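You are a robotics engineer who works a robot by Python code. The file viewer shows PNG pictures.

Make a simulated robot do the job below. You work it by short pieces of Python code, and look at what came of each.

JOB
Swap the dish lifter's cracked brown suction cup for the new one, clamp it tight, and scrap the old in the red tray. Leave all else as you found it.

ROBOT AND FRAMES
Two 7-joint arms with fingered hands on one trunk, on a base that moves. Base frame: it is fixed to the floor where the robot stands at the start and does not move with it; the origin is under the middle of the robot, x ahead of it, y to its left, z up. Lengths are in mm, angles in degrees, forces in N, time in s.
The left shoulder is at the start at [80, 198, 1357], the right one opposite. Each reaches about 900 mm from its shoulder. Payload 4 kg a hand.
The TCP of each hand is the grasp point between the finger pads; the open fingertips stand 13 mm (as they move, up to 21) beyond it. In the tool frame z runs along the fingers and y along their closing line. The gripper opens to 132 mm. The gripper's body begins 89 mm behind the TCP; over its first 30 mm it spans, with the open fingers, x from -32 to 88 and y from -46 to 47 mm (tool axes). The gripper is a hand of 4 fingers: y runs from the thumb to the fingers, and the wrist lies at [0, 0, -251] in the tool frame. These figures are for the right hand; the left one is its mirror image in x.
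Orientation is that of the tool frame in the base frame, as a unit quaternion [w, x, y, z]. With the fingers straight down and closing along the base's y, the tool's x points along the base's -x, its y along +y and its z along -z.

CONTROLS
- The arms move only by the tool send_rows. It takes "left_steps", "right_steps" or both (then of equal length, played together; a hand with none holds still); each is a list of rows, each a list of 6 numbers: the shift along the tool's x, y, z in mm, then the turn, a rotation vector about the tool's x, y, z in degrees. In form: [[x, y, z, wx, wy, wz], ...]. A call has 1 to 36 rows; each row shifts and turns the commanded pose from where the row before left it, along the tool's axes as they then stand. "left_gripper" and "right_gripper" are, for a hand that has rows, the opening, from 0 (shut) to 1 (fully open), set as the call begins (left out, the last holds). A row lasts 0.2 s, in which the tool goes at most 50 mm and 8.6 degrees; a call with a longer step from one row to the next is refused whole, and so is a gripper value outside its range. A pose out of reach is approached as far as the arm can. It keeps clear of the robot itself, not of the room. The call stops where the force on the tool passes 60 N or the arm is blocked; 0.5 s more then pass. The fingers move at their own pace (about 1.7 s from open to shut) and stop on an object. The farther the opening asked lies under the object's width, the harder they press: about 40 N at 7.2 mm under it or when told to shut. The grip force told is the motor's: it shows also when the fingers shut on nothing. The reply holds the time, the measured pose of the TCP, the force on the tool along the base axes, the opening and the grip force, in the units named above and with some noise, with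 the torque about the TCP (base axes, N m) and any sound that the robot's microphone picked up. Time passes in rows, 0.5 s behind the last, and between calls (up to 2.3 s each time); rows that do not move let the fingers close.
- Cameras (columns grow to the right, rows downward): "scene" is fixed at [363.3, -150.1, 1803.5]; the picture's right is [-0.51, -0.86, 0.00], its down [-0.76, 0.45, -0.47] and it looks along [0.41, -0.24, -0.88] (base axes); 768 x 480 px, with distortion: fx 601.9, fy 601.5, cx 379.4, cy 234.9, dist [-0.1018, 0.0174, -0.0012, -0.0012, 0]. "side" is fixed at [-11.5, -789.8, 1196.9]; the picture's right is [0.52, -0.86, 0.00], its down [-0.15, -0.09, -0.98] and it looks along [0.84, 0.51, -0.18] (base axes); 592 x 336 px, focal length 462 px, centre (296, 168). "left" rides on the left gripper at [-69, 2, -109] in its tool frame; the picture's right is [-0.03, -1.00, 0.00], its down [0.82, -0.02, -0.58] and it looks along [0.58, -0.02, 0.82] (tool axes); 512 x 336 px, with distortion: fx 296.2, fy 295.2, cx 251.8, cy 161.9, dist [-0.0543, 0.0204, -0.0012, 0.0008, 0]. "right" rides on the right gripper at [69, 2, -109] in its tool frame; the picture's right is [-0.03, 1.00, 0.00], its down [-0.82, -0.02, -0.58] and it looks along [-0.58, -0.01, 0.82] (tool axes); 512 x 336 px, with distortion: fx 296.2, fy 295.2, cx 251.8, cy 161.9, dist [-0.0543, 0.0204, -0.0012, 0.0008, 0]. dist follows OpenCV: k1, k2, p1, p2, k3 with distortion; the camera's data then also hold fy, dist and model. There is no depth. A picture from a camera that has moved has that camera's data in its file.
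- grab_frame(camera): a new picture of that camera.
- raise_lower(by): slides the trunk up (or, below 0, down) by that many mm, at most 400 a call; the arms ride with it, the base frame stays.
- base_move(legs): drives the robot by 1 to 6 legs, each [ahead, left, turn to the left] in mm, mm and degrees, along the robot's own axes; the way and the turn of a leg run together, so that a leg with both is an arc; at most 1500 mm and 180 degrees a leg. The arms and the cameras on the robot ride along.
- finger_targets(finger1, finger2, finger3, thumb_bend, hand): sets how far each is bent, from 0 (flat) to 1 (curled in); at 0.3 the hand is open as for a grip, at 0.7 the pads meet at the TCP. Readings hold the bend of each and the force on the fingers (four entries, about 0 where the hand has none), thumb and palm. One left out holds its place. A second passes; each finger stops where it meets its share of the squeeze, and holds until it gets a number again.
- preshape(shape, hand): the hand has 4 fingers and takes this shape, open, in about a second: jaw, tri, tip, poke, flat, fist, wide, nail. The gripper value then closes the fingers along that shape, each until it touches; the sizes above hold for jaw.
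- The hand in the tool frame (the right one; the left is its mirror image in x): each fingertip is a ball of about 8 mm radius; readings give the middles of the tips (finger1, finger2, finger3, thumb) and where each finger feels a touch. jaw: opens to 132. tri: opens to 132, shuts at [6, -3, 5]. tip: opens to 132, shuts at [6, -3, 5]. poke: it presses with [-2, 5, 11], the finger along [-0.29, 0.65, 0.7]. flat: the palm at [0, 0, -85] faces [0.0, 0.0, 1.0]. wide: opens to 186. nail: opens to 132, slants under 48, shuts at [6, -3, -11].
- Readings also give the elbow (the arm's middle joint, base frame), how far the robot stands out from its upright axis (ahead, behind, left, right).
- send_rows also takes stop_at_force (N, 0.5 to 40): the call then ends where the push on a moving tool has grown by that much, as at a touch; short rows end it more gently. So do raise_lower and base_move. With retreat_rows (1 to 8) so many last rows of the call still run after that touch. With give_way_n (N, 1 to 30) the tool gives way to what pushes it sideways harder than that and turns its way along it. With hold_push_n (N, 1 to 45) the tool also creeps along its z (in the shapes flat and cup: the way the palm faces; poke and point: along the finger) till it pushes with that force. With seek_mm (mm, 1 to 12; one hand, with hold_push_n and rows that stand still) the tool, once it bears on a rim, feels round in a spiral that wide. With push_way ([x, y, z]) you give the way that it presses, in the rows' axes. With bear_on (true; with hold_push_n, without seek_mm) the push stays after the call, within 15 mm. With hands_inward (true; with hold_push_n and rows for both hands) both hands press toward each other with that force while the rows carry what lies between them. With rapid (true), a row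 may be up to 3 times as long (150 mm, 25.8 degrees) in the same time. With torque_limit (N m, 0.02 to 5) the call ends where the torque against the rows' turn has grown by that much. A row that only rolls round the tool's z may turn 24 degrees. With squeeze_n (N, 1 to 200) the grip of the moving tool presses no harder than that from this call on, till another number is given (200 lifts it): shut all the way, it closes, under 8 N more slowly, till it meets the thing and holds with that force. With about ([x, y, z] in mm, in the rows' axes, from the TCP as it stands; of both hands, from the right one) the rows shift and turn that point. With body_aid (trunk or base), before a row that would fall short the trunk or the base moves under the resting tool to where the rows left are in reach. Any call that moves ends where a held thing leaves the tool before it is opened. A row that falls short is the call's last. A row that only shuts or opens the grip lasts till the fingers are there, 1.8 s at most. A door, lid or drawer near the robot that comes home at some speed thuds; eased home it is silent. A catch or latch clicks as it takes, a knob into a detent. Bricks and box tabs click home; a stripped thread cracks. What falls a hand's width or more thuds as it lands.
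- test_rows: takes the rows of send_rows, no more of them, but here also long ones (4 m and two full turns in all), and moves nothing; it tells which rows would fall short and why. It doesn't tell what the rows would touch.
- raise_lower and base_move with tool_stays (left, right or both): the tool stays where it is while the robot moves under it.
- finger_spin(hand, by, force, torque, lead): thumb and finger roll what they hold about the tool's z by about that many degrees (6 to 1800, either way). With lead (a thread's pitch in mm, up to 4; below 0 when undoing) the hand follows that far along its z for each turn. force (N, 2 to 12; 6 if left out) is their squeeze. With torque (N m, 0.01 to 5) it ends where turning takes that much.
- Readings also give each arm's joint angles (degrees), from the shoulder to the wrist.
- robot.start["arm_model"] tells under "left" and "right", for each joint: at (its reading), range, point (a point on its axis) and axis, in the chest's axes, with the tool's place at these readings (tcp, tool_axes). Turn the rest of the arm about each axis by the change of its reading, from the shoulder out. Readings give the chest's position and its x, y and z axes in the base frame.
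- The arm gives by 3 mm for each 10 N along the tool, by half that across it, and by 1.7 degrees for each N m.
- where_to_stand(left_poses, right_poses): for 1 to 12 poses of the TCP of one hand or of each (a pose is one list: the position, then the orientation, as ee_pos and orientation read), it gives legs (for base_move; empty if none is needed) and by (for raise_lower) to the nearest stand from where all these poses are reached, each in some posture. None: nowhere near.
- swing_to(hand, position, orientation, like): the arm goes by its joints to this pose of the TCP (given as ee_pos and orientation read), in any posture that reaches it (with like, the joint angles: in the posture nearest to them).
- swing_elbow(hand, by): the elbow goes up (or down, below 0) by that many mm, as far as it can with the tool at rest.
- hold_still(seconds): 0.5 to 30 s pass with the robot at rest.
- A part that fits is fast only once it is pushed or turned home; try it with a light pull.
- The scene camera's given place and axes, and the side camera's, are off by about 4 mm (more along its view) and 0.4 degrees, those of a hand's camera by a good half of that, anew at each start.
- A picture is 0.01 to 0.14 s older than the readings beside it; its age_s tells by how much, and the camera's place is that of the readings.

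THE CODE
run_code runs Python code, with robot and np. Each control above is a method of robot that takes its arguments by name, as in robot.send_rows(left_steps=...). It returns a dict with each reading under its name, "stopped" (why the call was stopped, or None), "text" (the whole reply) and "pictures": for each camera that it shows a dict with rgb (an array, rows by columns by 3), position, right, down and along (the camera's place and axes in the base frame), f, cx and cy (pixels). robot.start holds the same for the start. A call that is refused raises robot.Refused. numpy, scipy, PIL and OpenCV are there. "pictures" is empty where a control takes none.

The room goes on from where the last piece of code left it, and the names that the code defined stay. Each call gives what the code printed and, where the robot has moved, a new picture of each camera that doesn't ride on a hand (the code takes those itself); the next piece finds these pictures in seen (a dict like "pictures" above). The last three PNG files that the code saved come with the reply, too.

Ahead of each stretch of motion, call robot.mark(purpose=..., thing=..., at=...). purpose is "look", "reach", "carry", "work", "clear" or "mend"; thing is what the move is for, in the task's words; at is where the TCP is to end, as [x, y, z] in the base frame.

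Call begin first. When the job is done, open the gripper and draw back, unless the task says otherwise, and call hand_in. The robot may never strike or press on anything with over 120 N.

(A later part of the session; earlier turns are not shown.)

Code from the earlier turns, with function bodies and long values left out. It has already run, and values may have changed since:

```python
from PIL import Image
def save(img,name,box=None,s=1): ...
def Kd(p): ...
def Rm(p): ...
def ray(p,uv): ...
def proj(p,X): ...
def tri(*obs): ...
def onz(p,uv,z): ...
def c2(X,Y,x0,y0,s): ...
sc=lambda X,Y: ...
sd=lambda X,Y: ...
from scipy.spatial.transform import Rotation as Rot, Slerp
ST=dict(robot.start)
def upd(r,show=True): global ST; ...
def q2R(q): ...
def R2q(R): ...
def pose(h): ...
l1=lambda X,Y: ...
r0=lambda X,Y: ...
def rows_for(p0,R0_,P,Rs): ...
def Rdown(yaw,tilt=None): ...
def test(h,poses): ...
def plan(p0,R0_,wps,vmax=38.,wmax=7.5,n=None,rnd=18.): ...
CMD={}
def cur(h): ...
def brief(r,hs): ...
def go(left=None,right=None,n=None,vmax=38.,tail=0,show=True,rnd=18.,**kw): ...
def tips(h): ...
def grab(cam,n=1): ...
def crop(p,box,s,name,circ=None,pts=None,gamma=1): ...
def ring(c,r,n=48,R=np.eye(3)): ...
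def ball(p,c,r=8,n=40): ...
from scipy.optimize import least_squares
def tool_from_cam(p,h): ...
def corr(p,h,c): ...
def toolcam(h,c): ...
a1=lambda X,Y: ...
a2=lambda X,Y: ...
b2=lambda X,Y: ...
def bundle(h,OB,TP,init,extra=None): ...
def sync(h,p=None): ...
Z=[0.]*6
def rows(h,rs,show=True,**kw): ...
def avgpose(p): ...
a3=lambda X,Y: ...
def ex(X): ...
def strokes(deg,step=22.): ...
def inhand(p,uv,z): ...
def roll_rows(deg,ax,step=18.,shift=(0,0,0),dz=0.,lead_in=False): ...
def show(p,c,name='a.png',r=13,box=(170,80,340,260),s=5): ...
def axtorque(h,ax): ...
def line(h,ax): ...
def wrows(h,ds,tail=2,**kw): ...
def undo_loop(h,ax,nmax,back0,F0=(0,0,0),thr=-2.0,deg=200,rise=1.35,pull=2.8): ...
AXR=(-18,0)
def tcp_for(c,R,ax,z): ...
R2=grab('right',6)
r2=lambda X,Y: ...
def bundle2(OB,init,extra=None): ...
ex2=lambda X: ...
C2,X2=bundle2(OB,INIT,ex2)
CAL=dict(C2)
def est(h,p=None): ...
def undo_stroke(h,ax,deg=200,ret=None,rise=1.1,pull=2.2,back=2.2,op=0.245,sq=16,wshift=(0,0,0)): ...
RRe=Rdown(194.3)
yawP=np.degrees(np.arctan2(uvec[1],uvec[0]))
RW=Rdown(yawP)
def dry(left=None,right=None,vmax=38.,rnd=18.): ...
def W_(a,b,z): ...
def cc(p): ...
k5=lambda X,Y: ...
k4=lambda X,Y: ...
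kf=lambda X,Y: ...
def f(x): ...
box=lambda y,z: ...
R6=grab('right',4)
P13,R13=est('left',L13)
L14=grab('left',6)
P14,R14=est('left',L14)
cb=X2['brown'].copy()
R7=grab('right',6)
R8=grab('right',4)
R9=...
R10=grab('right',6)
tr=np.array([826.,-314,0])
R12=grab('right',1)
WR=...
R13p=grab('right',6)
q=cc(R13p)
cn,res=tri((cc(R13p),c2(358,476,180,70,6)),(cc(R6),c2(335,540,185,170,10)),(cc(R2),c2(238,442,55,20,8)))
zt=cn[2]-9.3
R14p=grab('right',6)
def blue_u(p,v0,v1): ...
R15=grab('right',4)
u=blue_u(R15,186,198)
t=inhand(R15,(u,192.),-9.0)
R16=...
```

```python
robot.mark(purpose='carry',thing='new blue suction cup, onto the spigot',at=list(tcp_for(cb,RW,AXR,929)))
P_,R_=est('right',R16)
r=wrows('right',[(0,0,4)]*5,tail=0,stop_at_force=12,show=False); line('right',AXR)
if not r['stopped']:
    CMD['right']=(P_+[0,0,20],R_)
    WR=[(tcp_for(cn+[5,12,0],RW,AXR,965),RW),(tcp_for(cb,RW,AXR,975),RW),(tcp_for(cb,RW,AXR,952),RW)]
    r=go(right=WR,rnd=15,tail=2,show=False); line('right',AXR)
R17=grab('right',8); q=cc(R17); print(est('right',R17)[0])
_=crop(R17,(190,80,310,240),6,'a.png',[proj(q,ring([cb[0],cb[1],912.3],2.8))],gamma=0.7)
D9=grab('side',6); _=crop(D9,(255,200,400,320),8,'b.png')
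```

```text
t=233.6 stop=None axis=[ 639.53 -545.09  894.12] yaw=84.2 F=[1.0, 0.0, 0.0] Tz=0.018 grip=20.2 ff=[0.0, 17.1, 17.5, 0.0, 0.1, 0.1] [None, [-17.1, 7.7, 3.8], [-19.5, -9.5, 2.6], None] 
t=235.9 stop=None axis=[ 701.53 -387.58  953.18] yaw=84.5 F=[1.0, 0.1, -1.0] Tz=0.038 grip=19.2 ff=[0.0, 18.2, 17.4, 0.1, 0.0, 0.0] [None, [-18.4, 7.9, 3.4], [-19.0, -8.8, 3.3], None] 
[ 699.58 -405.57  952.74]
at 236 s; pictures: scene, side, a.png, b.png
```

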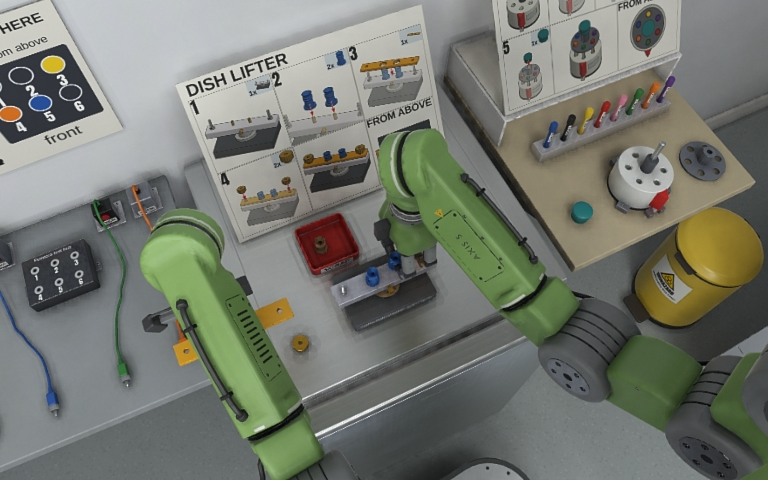

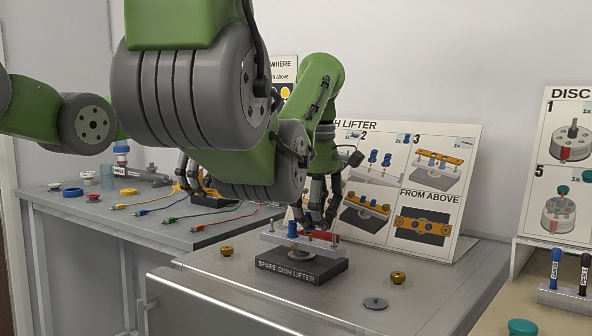

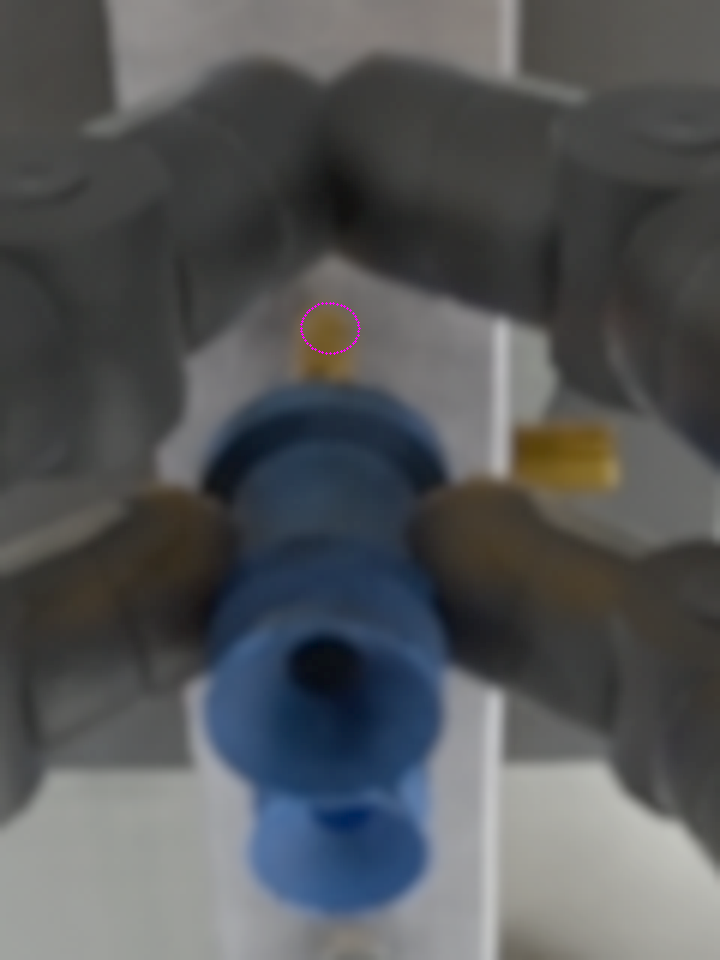

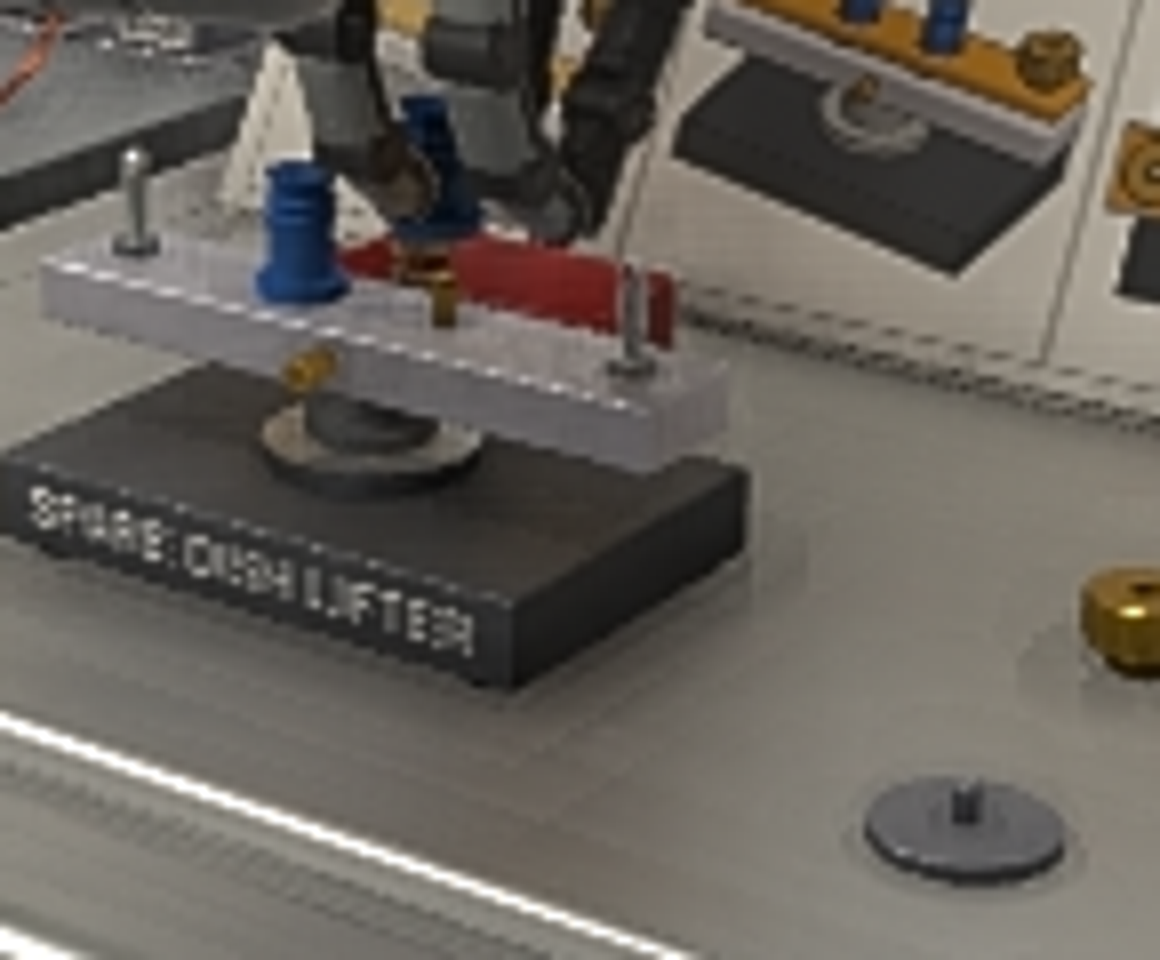

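```python
k6=lambda X,Y:c2(X,Y,190,80,6)
tcr=toolcam('right',CAL['right'])
def on_tool_x(p,uv,x):
    o,v=ray(toolcam(p['hand'],CAL[p['hand']]),uv); return o+v*(x-o[0])/v[0]
print('new top',on_tool_x(R17,k6(324,712),-18),'brown top',on_tool_x(R10,k6(345,712),-18))
cupb=inhand(R17,k6(326,470),17.0); cupb[0]=-18.0
P_,R_=est('right',R17); sp=inhand(R17,k6(326,328),P_[2]-912.3); print('cup bottom',cupb,'spigot',sp,'by world',R_.T@(np.r_[cb[:2],912.3]-P_))
print('spigot world',P_+R_@sp, onz(cc(R10),k6(325,328),912.3), cb)
d=(sp+R_.T@(np.r_[cb[:2],912.3]-P_))/2-cupb; print(d)
r=rows('right',[[d[0]*0.6,d[1]*0.6,3,0,0,0],[d[0]*0.4,d[1]*0.4,4,0,0,0],[0,0,2,0,0,0]],show=False); line('right',AXR)
R18=grab('right',8); q=cc(R18); P_,R_=est('right',R18); print(P_,R_.T@(np.r_[cb[:2],912.3]-P_))
nip=onz(cc(R17),k6(617,456),903.); bl=onz(cc(R17),k6(339,852),X2['blue'][2]); print(nip,bl,X2['blue'])
_=crop(R18,(190,80,310,250),6,'a.png',[proj(q,ring(bl,8.8))],pts=proj(q,[nip]),gamma=0.7)
D9=grab('side',6); _=crop(D9,(275,205,345,265),14,'b.png')
```

```text
new top [-18.    -0.36 -11.95] brown top [-18.     1.18 -12.  ]
cup bottom [-18.    -0.64  17.  ] spigot [-15.31  -1.03  40.44] by world [-15.33  -0.67  40.49]
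spigot world [ 702.17 -390.33  912.34] [ 701.68 -390.1   912.3 ] [ 701.81 -390.27  940.75]
[ 2.68 -0.21 23.46]
t=236.9 stop=None axis=[ 701.53 -394.18  943.68] yaw=84.5 F=[0.1, 0.5, -0.3] Tz=0.021 grip=20.0 ff=[0.1, 18.3, 17.5, 0.0, 0.0, 0.1] [None, [-18.5, 8.3, 3.9], [-19.0, -9.5, 3.0], None] 
[ 699.93 -411.74  943.78] [-21.48   0.27  31.53]
[ 673.98 -365.44  903.  ] [ 706.11 -347.87  940.91] [ 705.96 -349.39  940.91]
at 237 s; pictures: scene, side, a.png, b.png
```

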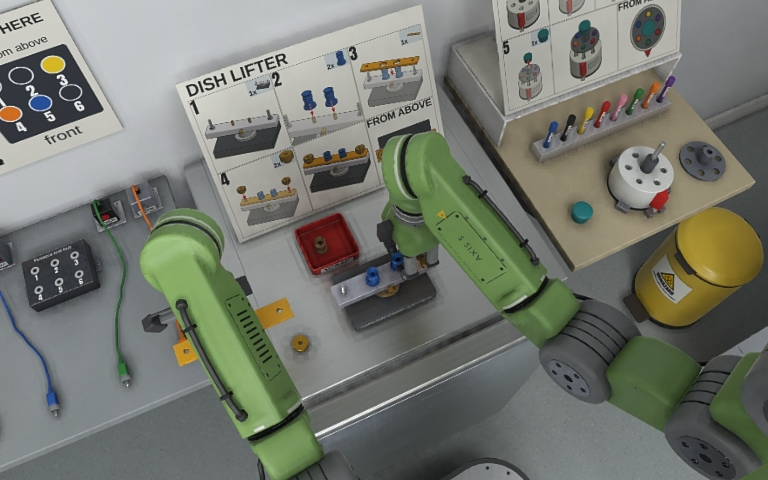

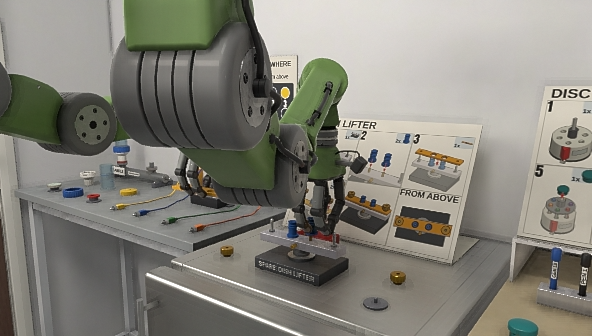

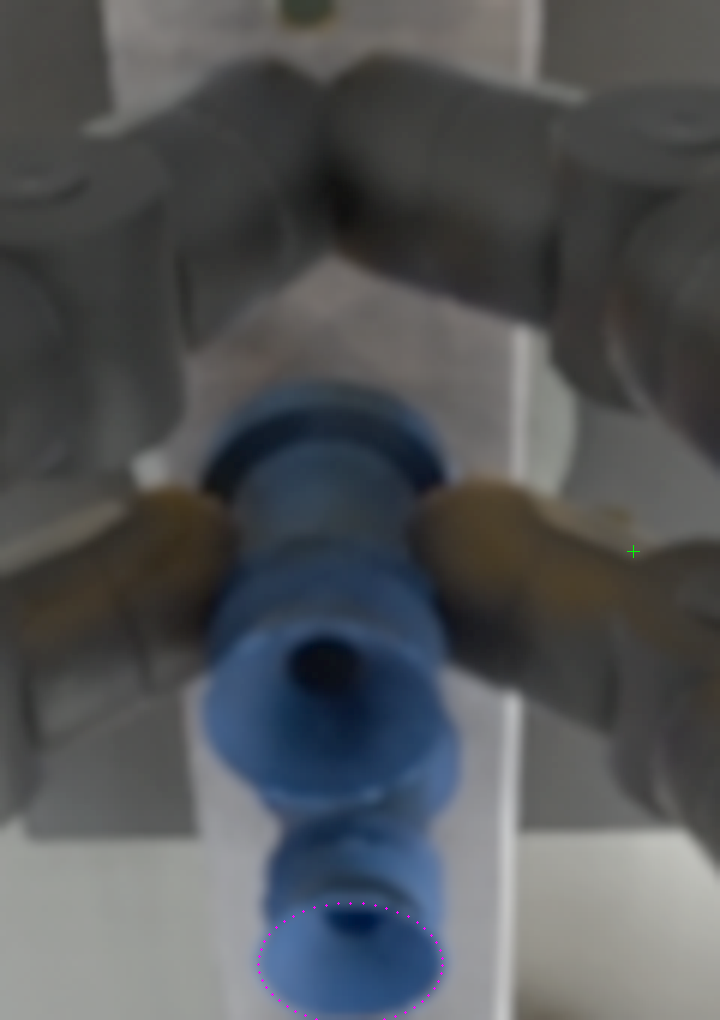

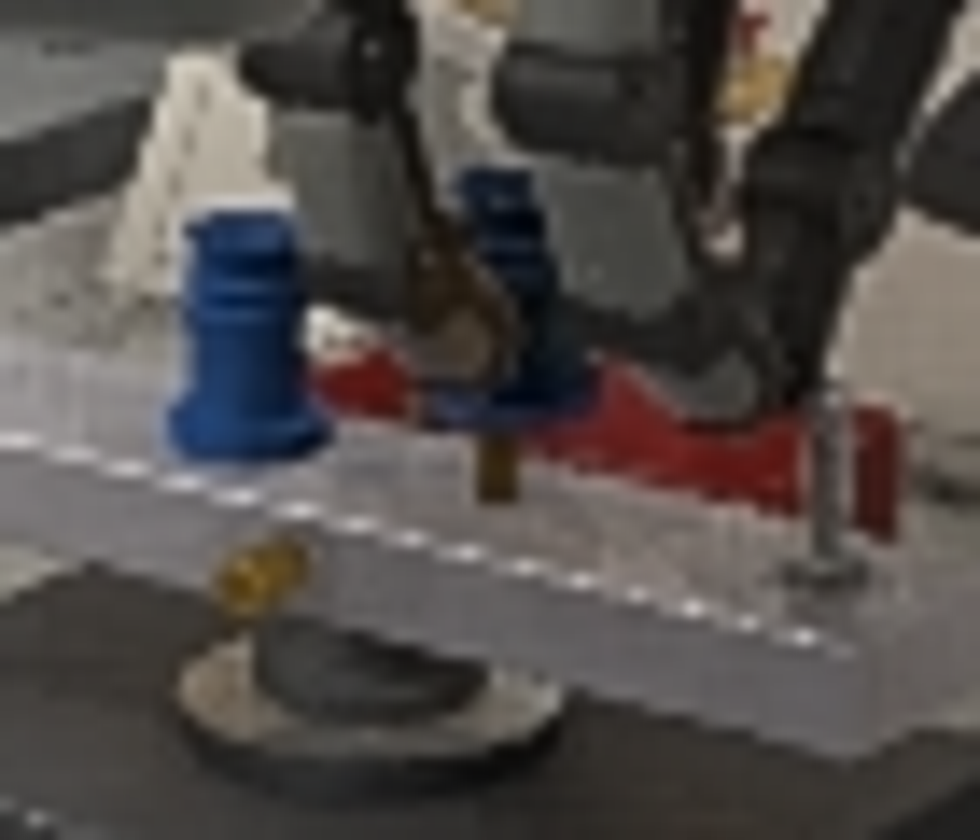

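```python
spw=np.array([701.9,-390.25,912.3])
def err(h,target,ptool):
    p=grab(h); P_,R_=est(h,p); return (np.array(target)-(P_+R_@np.array(ptool)))*[1,1,0],P_,p
e,P_,_=err('right',spw,cupb); print(e)
r=wrows('right',[e*0.4,e*0.35],tail=1,show=False); line('right',AXR)
e,P_,R19=err('right',spw,cupb); print(e,P_)
R19=grab('right',6); q=cc(R19)
_=crop(R19,(190,80,310,250),6,'a.png',[proj(q,ring(bl,8.8))],pts=proj(q,[nip]),gamma=0.7)
D9=grab('side',6); _=crop(D9,(275,205,345,265),14,'b.png')
```

```text
[-0.43  3.6  -0.  ]
t=237.7 stop=None axis=[ 700.83 -391.48  944.28] yaw=84.5 F=[-0.7, 0.6, 0.2] Tz=-0.004 grip=19.9 ff=[0.0, 18.3, 17.5, 0.0, 0.0, 0.1] [None, [-18.2, 8.1, 3.6], [-19.0, -9.2, 2.5], None] 
[-0.11  0.29 -0.  ] [ 699.65 -408.44  943.75]
at 238 s; pictures: scene, side, a.png, b.png
```

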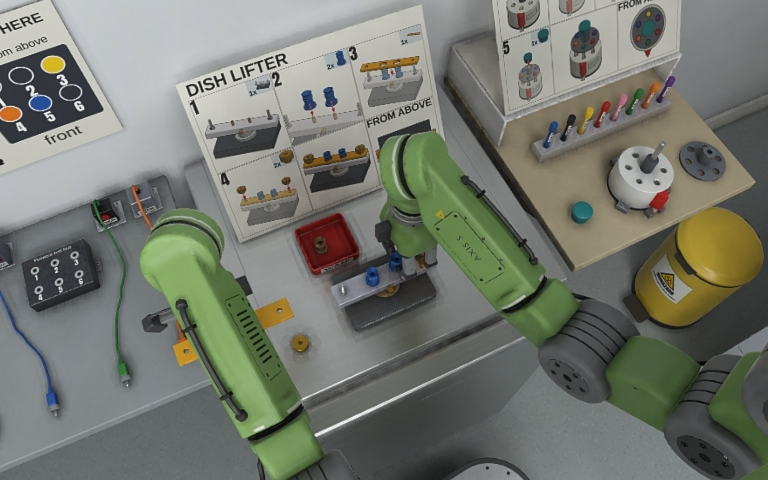

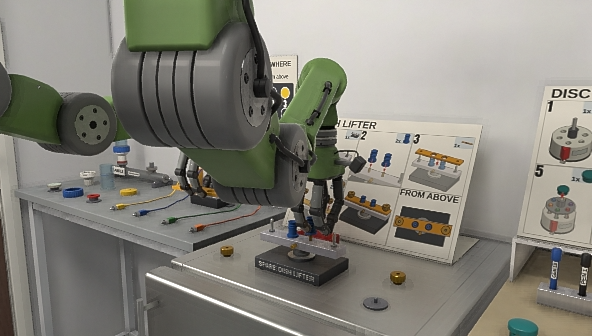

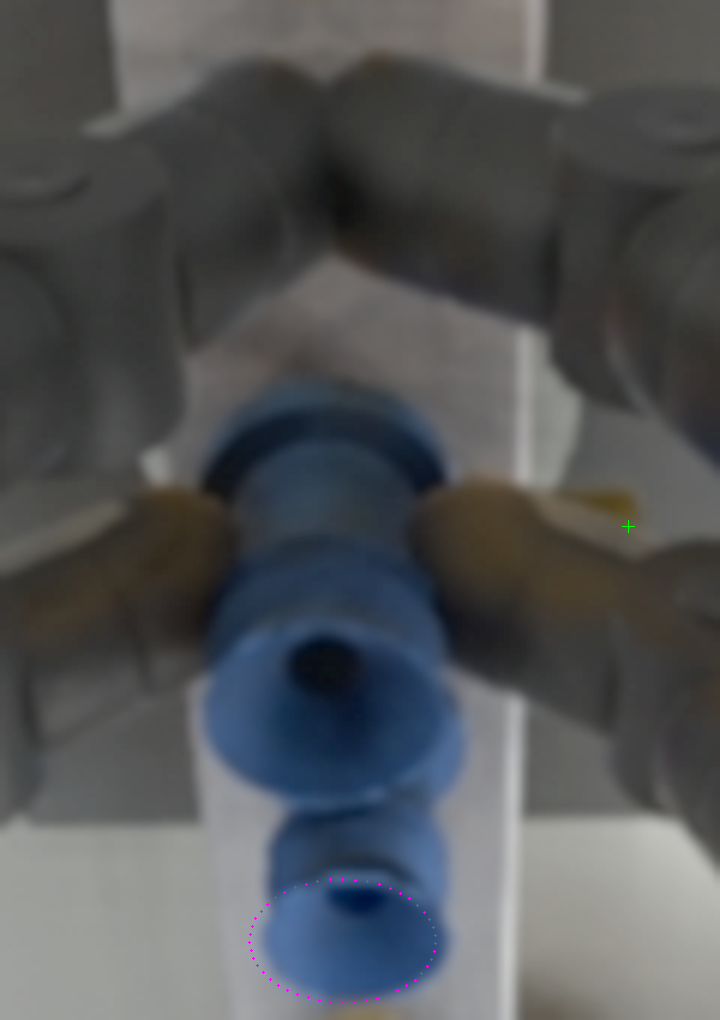

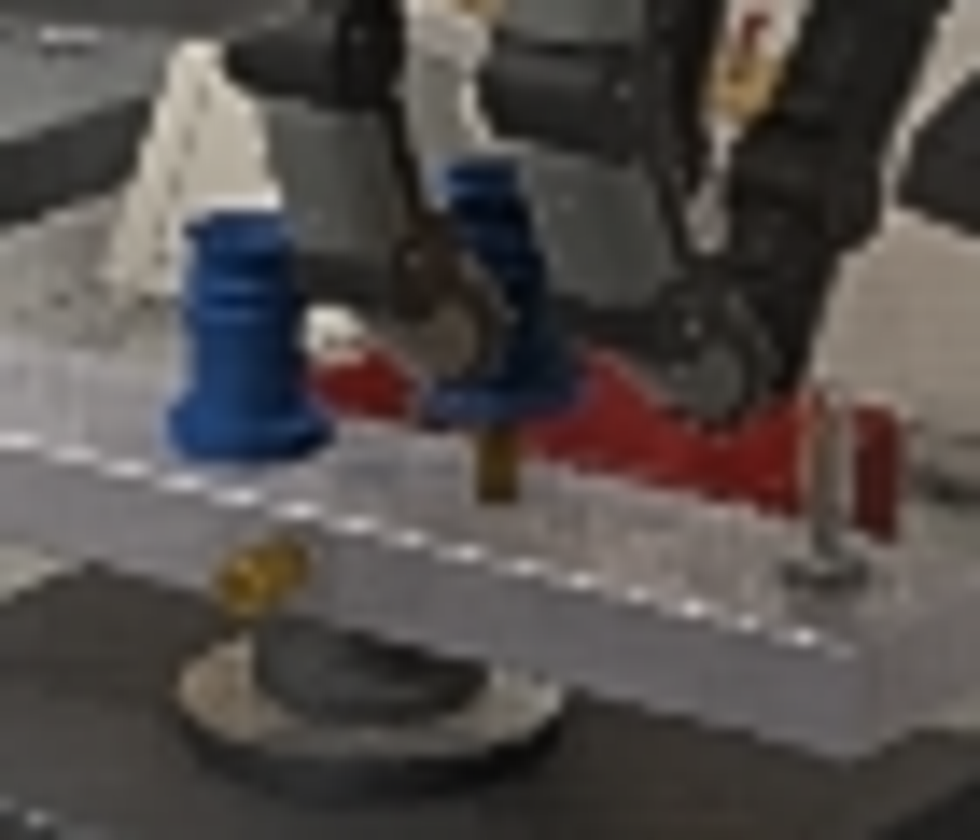

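```python
r=rows('right',[[0,0.7,0.5,0,0,0]]+[[0,0,1.5,0,0,0]]*11,stop_at_force=3,show=False); line('right',AXR)
R20=grab('right',6); P_,R_=est('right',R20); print(P_,'cup bottom z',P_[2]-16.7)
_=crop(R20,(190,80,310,280),5,'a.png',gamma=0.7)
D9=grab('side',6); _=crop(D9,(275,205,345,265),14,'b.png')
```

```text
t=239.2 stop=stopped in row 5 (right hand): the force on the tool changed by as much as was asked; the commanded pose now lies on the row's line, as far along as the tool got axis=[ 699.73 -389.38  940.18] yaw=84.5 F=[0.1, -0.4, -0.8] Tz=0.002 grip=19.8 ff=[0.1, 19.0, 18.4, 0.0, 0.1, 0.0] [None, [-18.7, 7.8, 3.6], [-18.7, -8.9, 4.0], None] 
[ 698.69 -407.11  939.72] cup bottom z 923.0150512057046
at 239 s; pictures: scene, side, a.png, b.png
```

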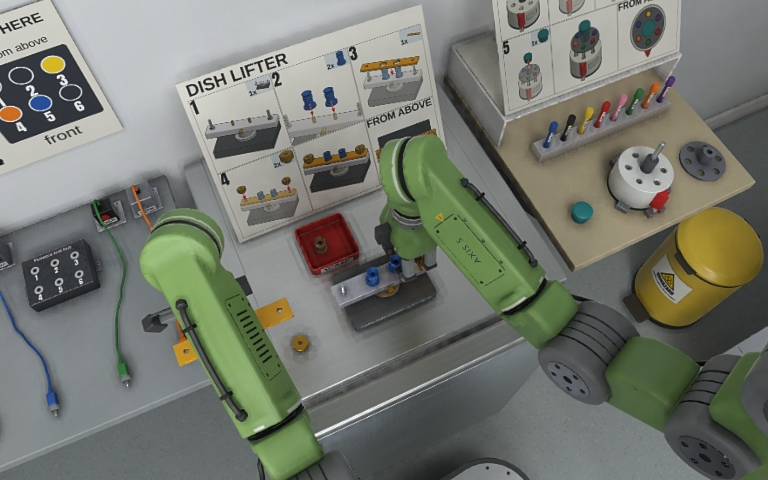

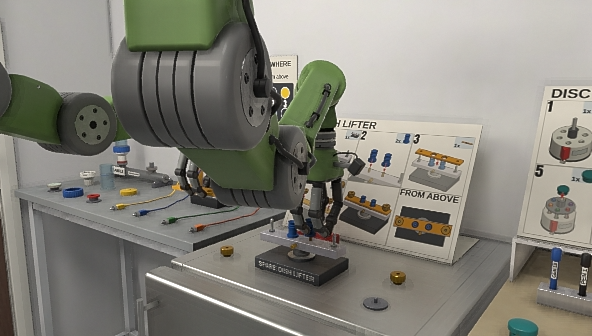

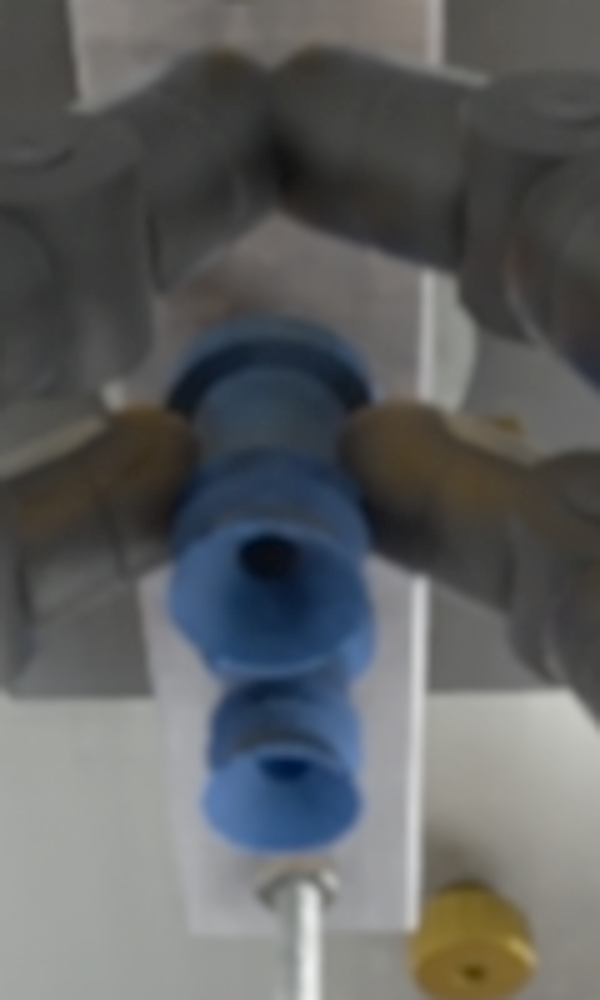

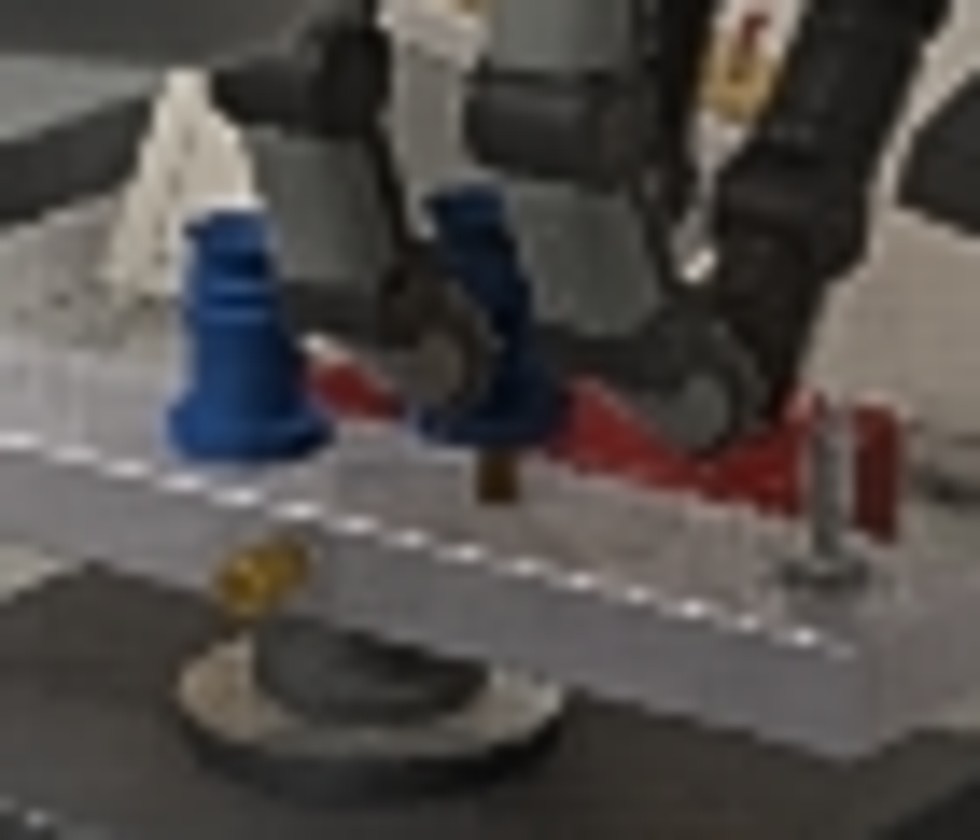

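```python
def bluefit(p,guess):
    """centre of the neighbour cup's lip from its outline against the light manifold"""
    q=cc(p); im=p['rgb'].astype(np.float32); m=im[...,2]-im[...,0]
    from scipy.ndimage import map_coordinates
    c=np.array(guess,float); pts=[]
    for a in np.radians(np.linspace(yawP-95,yawP+95,25)):
        rr=np.linspace(5.5,12.5,57); X=c+np.c_[rr*np.cos(a),rr*np.sin(a),0*rr]; uv=proj(q,X)
        s=map_coordinates(m,[uv[:,1],uv[:,0]],order=1); hi=s[:14].mean(); lo=s[-6:].mean()
        if hi-lo<15: continue
        k=np.where(s>(hi+lo)/2)[0].max(); pts.append(X[k,:2])
    pts=np.array(pts); s=least_squares(lambda x:np.linalg.norm(pts-x[:2],axis=1)-x[2],[c[0],c[1],9],loss='soft_l1',f_scale=0.2)
    s2=least_squares(lambda x:np.linalg.norm(pts-x[:2],axis=1)-9.0,[c[0],c[1]],loss='soft_l1',f_scale=0.2)
    return s.x,s2.x,len(pts)
for nm,p in [('R7',R7),('R8',R8),('R9',R9),('R10',R10),('R17',R17),('R18',R18),('R19',R19),('R20',R20)]:
    a,b,n=bluefit(p,X2['blue']); P_,R_=est('right',p); print(nm,a,b,n,'cup axis - blue',(P_+R_@cupb)[:2]-b,'z',round(P_[2],1))
print('brown top - blue (R8)',onz(cc(R8),c2(333,507,170,80,4.5),940.8)[:2]-bluefit(R8,X2['blue'])[1])
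print('spigot - blue (R10)',onz(cc(R10),k6(325,328),912.3)[:2]-bluefit(R10,X2['blue'])[1],'(R17)',onz(cc(R17),k6(326,328),912.3)[:2]-bluefit(R17,X2['blue'])[1])
```

```text
R7 [ 705.14 -348.53    9.04] [ 705.14 -348.48] 25 cup axis - blue [ -2.63 -41.94] z 974.5
R8 [ 705.5  -349.22    9.02] [ 705.51 -349.19] 25 cup axis - blue [ -3.46 -40.38] z 931.6
R9 [ 704.76 -348.36    9.2 ] [ 704.81 -348.12] 25 cup axis - blue [ -2.72 -42.01] z 931.7
R10 [ 705.46 -347.64    9.11] [ 705.48 -347.51] 25 cup axis - blue [ -4.45 -42.47] z 957.0
R17 [ 705.99 -347.8     9.23] [ 706.04 -347.55] 25 cup axis - blue [ -4.08 -40.12] z 952.7
R18 [ 705.86 -348.34    9.2 ] [ 705.92 -348.08] 25 cup axis - blue [ -3.59 -45.77] z 943.8
R19 [ 704.79 -347.96    9.14] [ 704.83 -347.78] 25 cup axis - blue [ -2.82 -42.76] z 943.8
R20 [ 705.14 -348.24    9.11] [ 705.17 -348.11] 25 cup axis - blue [ -4.1  -41.11] z 939.7
brown top - blue (R8) [ -3.84 -41.55]
spigot - blue (R10) [ -3.8  -42.59] (R17) [ -3.87 -42.76]
at 239 s; pictures: none, as the robot has not moved
```

```python
robot.mark(purpose='work',thing='push the new cup onto the spigot',at=list(tcp_for(cb,RW,AXR,929)))
r=wrows('right',[(0.05,-0.25,0)]*4,tail=5,hold_push_n=2.5)
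R21=grab('right',6); P_,R_=est('right',R21); print(P_,'cup bottom z',P_[2]-16.7,(P_+R_@cupb)[:2]-bluefit(R21,X2['blue'])[1])
_=crop(R21,(190,80,310,280),5,'a.png',gamma=0.7)
D9=grab('side',6); _=crop(D9,(275,205,345,265),14,'b.png')
```

```text
t 241.4 stopped: None
   right_ee_pos: [699.4, -407.9, 933.1]
   right_orientation: [0.003, -0.672, 0.74, 0.0]
   right_force: [-0.1, -0.3, 1.2]
   right_mean force: [-0.15, -0.59, 0.02]
   right_wrist_torque: [0.02, 0.01, 0.0]
   right_gripper_width: 3.1
   right_finger_force: 20.4
   right_bend: [0.71, 0.68, 0.67, 0.71]
   right_finger forces: [0.1, 19.9, 18.6, 0.0, 0.0, 0.0]
   right_fingertips: [[18.8, 6.2, 3.8], [-18.5, 12.1, 4.4], [-17.8, -12.7, 4.8], [18.3, -3.7, 3.5]]
   right_touch: [-, [-18.3, 7.5, 4.2], [-18.7, -8.6, 4.3], -]
   right_joint angles: [-15.1, 0.8, 44.4, 67.4, 120.7, 147.0, -38.8]
   right joints allow a turn about the tool's z of: [220.0, -150.0]
[ 699.25 -408.43  932.64] cup bottom z 915.9362844970663 [ -3.76 -41.68]
at 241 s; pictures: scene, side, a.png, b.png
```

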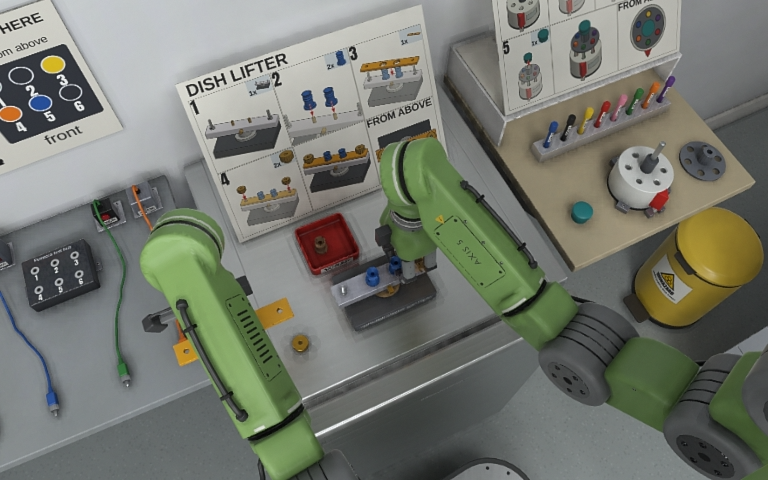

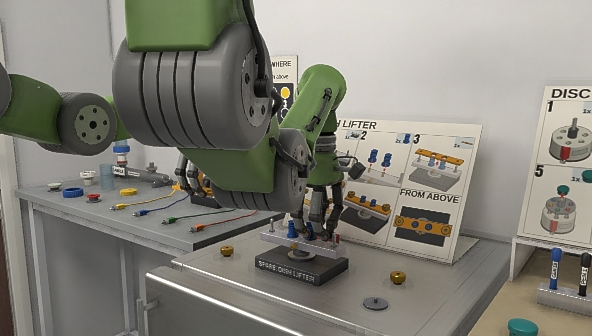

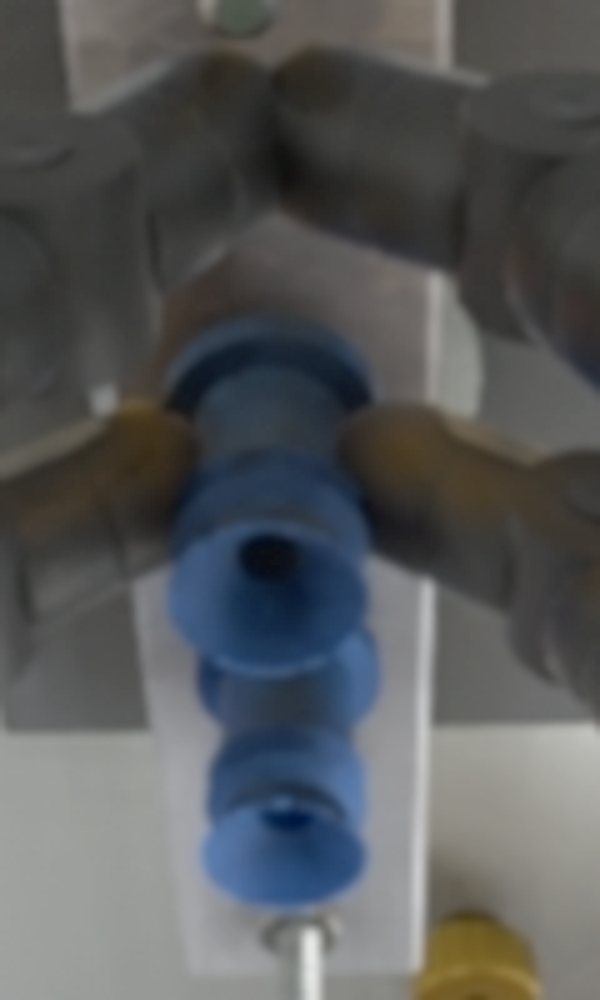

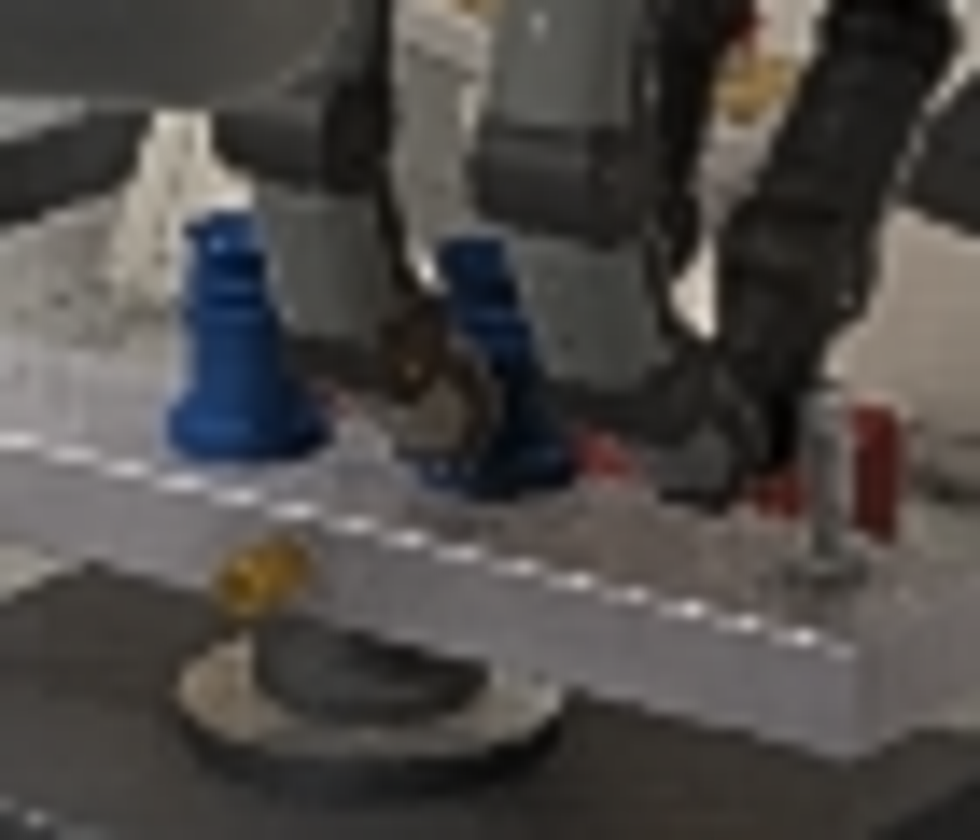

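```python
r=rows('right',[Z]*6,hold_push_n=7,show=False); line('right',AXR); print(r.get('right_mean force'),[l for l in r['text'].split('\n') if 'sound' in l or 'click' in l])
R22=grab('right',4); P_,R_=est('right',R22); print(P_,'cup bottom z',P_[2]-16.7)
_=crop(R22,(190,80,310,280),5,'a.png',gamma=0.7)
D9=grab('side',6); _=crop(D9,(275,205,345,265),14,'b.png')
```

```text
t=242.8 stop=None axis=[ 700.8  -390.58  929.06] yaw=84.6 F=[-2.1, -0.8, 7.2] Tz=-0.016 grip=19.9 ff=[0.1, 23.7, 21.1, 0.0, 0.0, 0.1] [None, [-17.4, 8.3, 6.7], [-18.9, -9.9, 3.4], None] 
[-1.28, -1.04, 4.74] []
[ 699.26 -407.83  928.87] cup bottom z 912.1709237674927
at 243 s; pictures: scene, side, a.png, b.png
```

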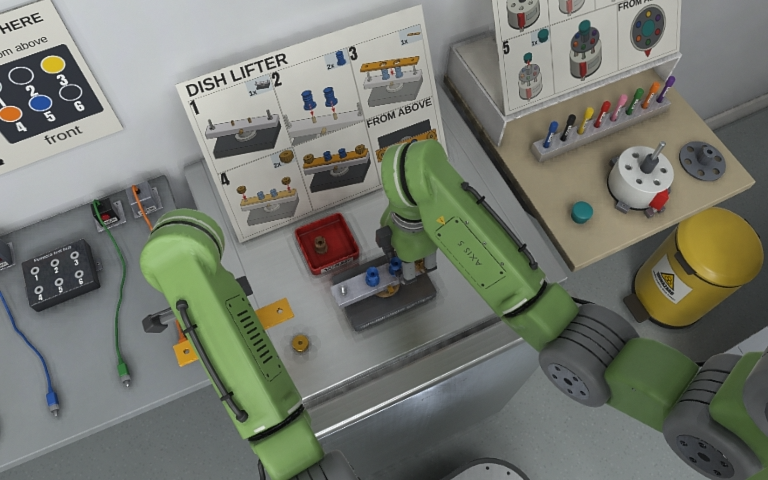

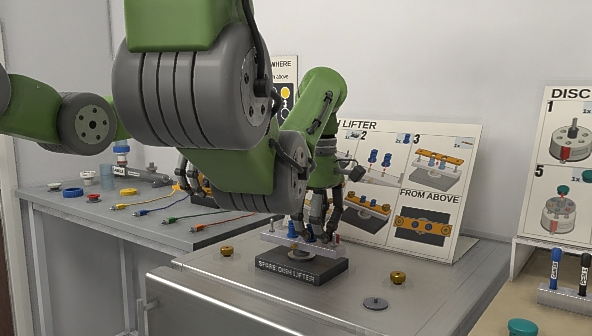

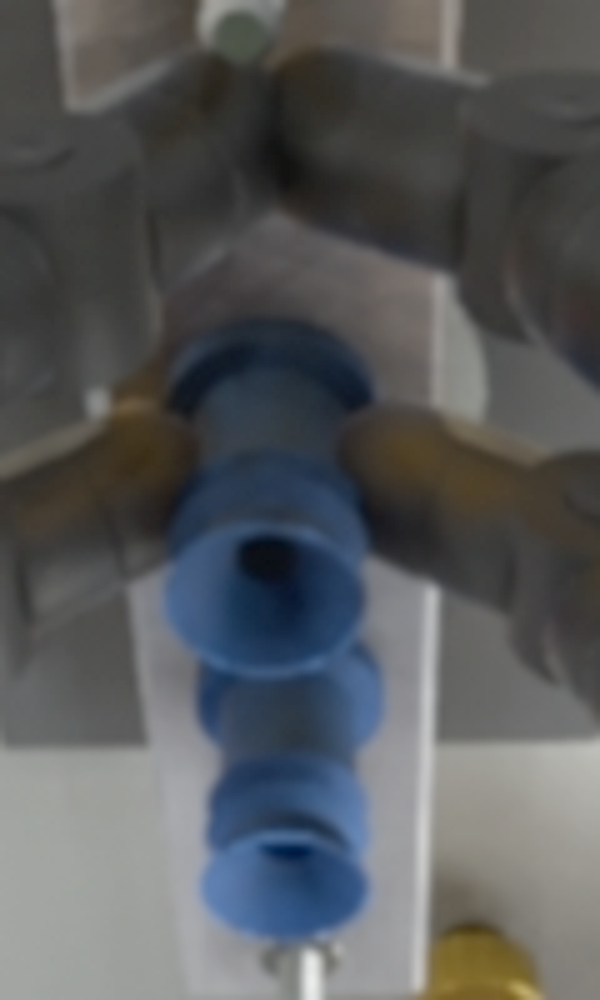

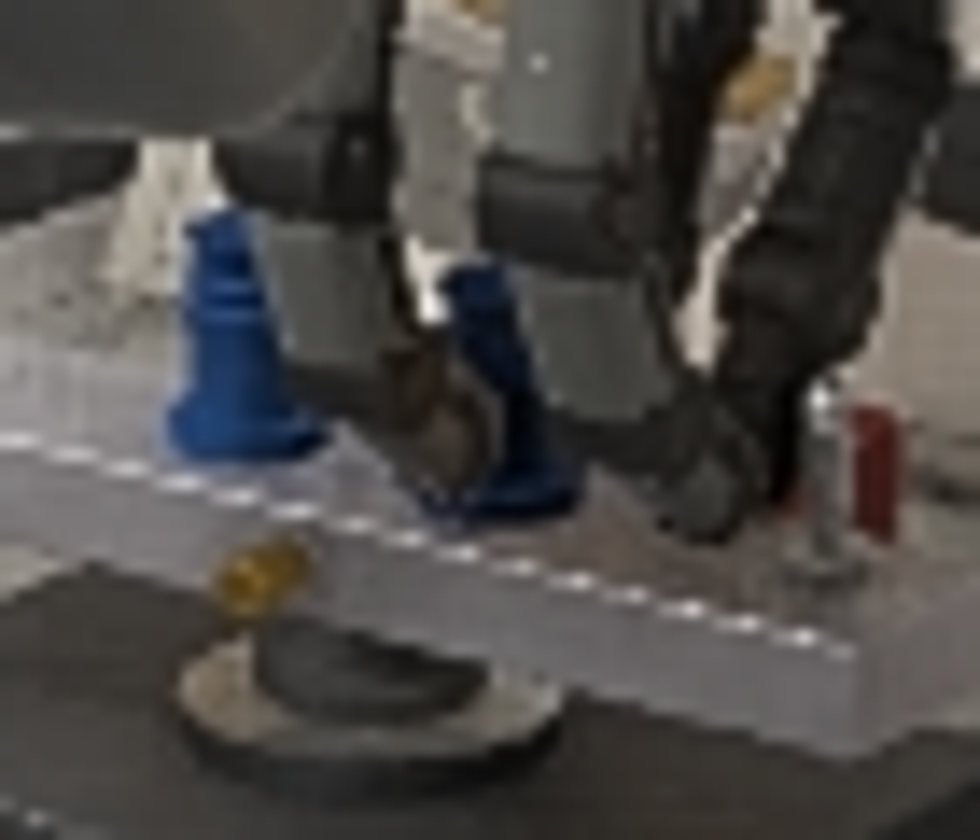

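```python
robot.mark(purpose='clear',thing='new blue suction cup',at=list(tcp_for(cb,RW,AXR,970)))
r=rows('right',[[0,0,-2,0,0,0],[0,0,-1,0,0,0],[0,0,-5,0,0,0],[0,0,-15,0,0,0],[0,0,-20,0,0,0]],right_gripper=0.24,show=False); line('right',AXR)
R23=grab('right',1); CMD['right']=est('right',R23)
nRt=onz(cc(R6),c2(492,224,0,0,2),867.5); print('right nut on table',nRt)
CMD['left']=(np.array([715,-120,975.]),R14)
robot.mark(purpose='carry',thing='orange clamp plate, back onto the studs',at=list(P13))
WR=[(tcp_for((715,-470,0),Rdown(125),AXR,985),Rdown(125)),(tcp_for(nRt,RRe,AXR,960),RRe),(tcp_for(nRt,RRe,AXR,905),RRe)]
WL=[([P13[0],P13[1]+25,975],R13),([P13[0],P13[1],968],R13),([P13[0],P13[1],958],R13)]
ok=dry(WL,WR,rnd=15)
_=crop(R23,(150,40,350,300),4,'a.png')
```

```text
t=244.3 stop=None axis=[ 702.25 -390.89  969.65] yaw=84.4 F=[1.1, -0.7, -0.2] Tz=0.021 grip=0.2 ff=[0.1, 0.0, 0.1, 0.0, 0.0, 0.0]  
right nut on table [ 738.98 -547.61  867.5 ]
19 every row is in reach
left fingertips at the last pose, as now bent (base frame): [[684.0, -351.0, 955.0], [680.0, -387.0, 954.0], [722.0, -391.0, 954.0], [724.0, -355.0, 955.0]]
right fingertips at the last pose, as now bent (base frame): [[777.0, -563.0, 898.0], [742.0, -571.0, 898.0], [730.0, -525.0, 898.0], [765.0, -516.0, 898.0]]
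at 244 s; pictures: scene, side, a.png
```

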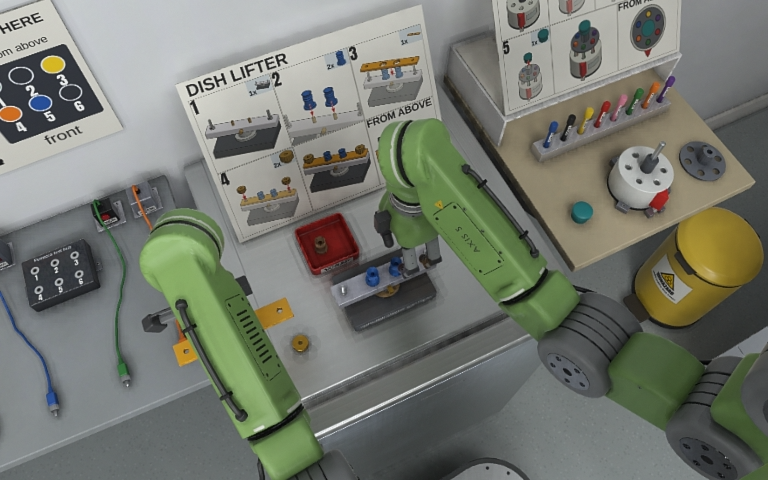

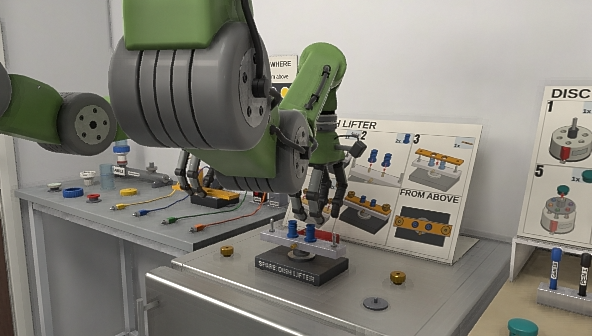

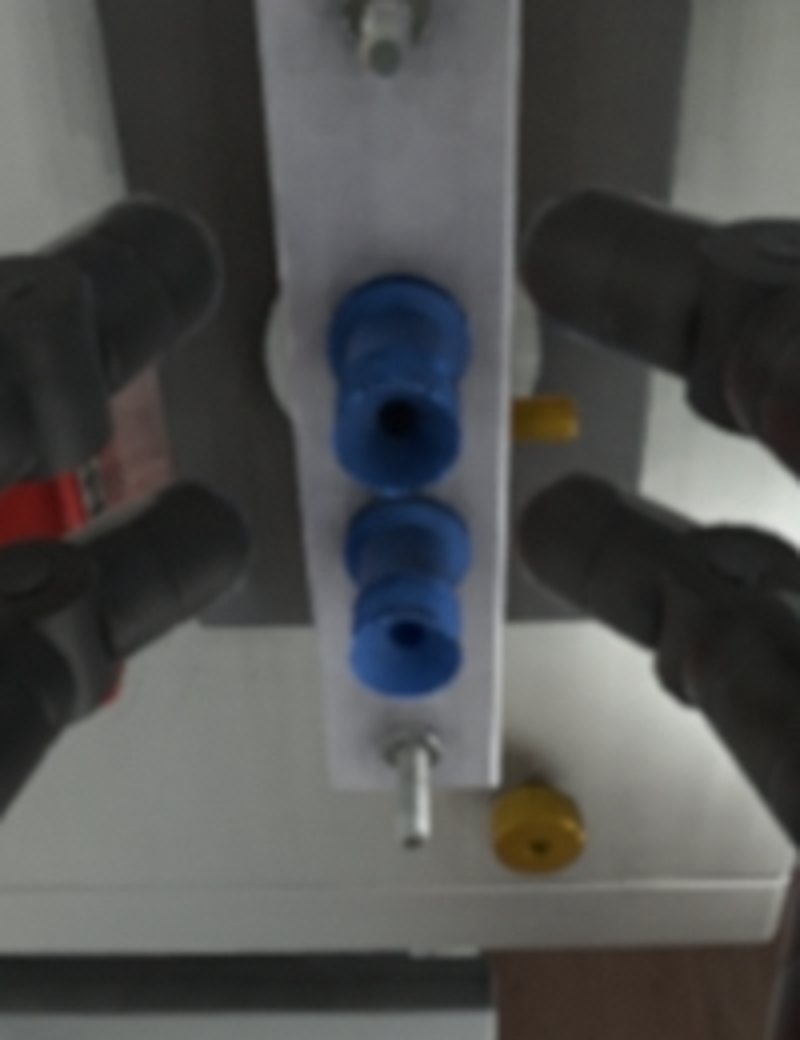

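```python
r=go(left=WL,right=WR,rnd=15,right_gripper=0.27,tail=1,show=False); line('left',(0,0)); line('right',AXR)
L15=grab('left',6); P_,R_=est('left',L15); print(P_,P_-P13,np.degrees(Rot.from_matrix(R_@R13.T).as_rotvec()))
Image.fromarray(np.hstack([crop(p,(170,0,330,290),3.6,None) for p in (L14,L15)])).save('a.png')
D9=grab('side',4); _=crop(D9,(235,180,415,320),7,'b.png')
```

```text
t=249.3 stop=None axis=[ 703.3 -370.7  959.5] yaw=84.6 F=[0.8, 1.1, 0.1] Tz=0.000 grip=20.2 ff=[17.7, 19.0, 18.7, 0.1, 17.8, 0.1] [[-17.3, 15.8, 4.5], [17.9, 16.0, 5.3], [18.0, -15.9, 5.2], [-18.2, -16.2, 4.2]] 
t=249.3 stop=None axis=[ 737.74 -549.56  901.73] yaw=-166.0 F=[0.5, -1.1, -0.2] Tz=-0.011 grip=0.0 ff=[0.0, 0.0, 0.0, 0.0, 0.0, 0.1]  
[ 703.22 -371.08  959.  ] [-0.73 -1.31 34.03] [-0.06 -0.02  0.08]
at 249 s; pictures: scene, side, a.png, b.png
```

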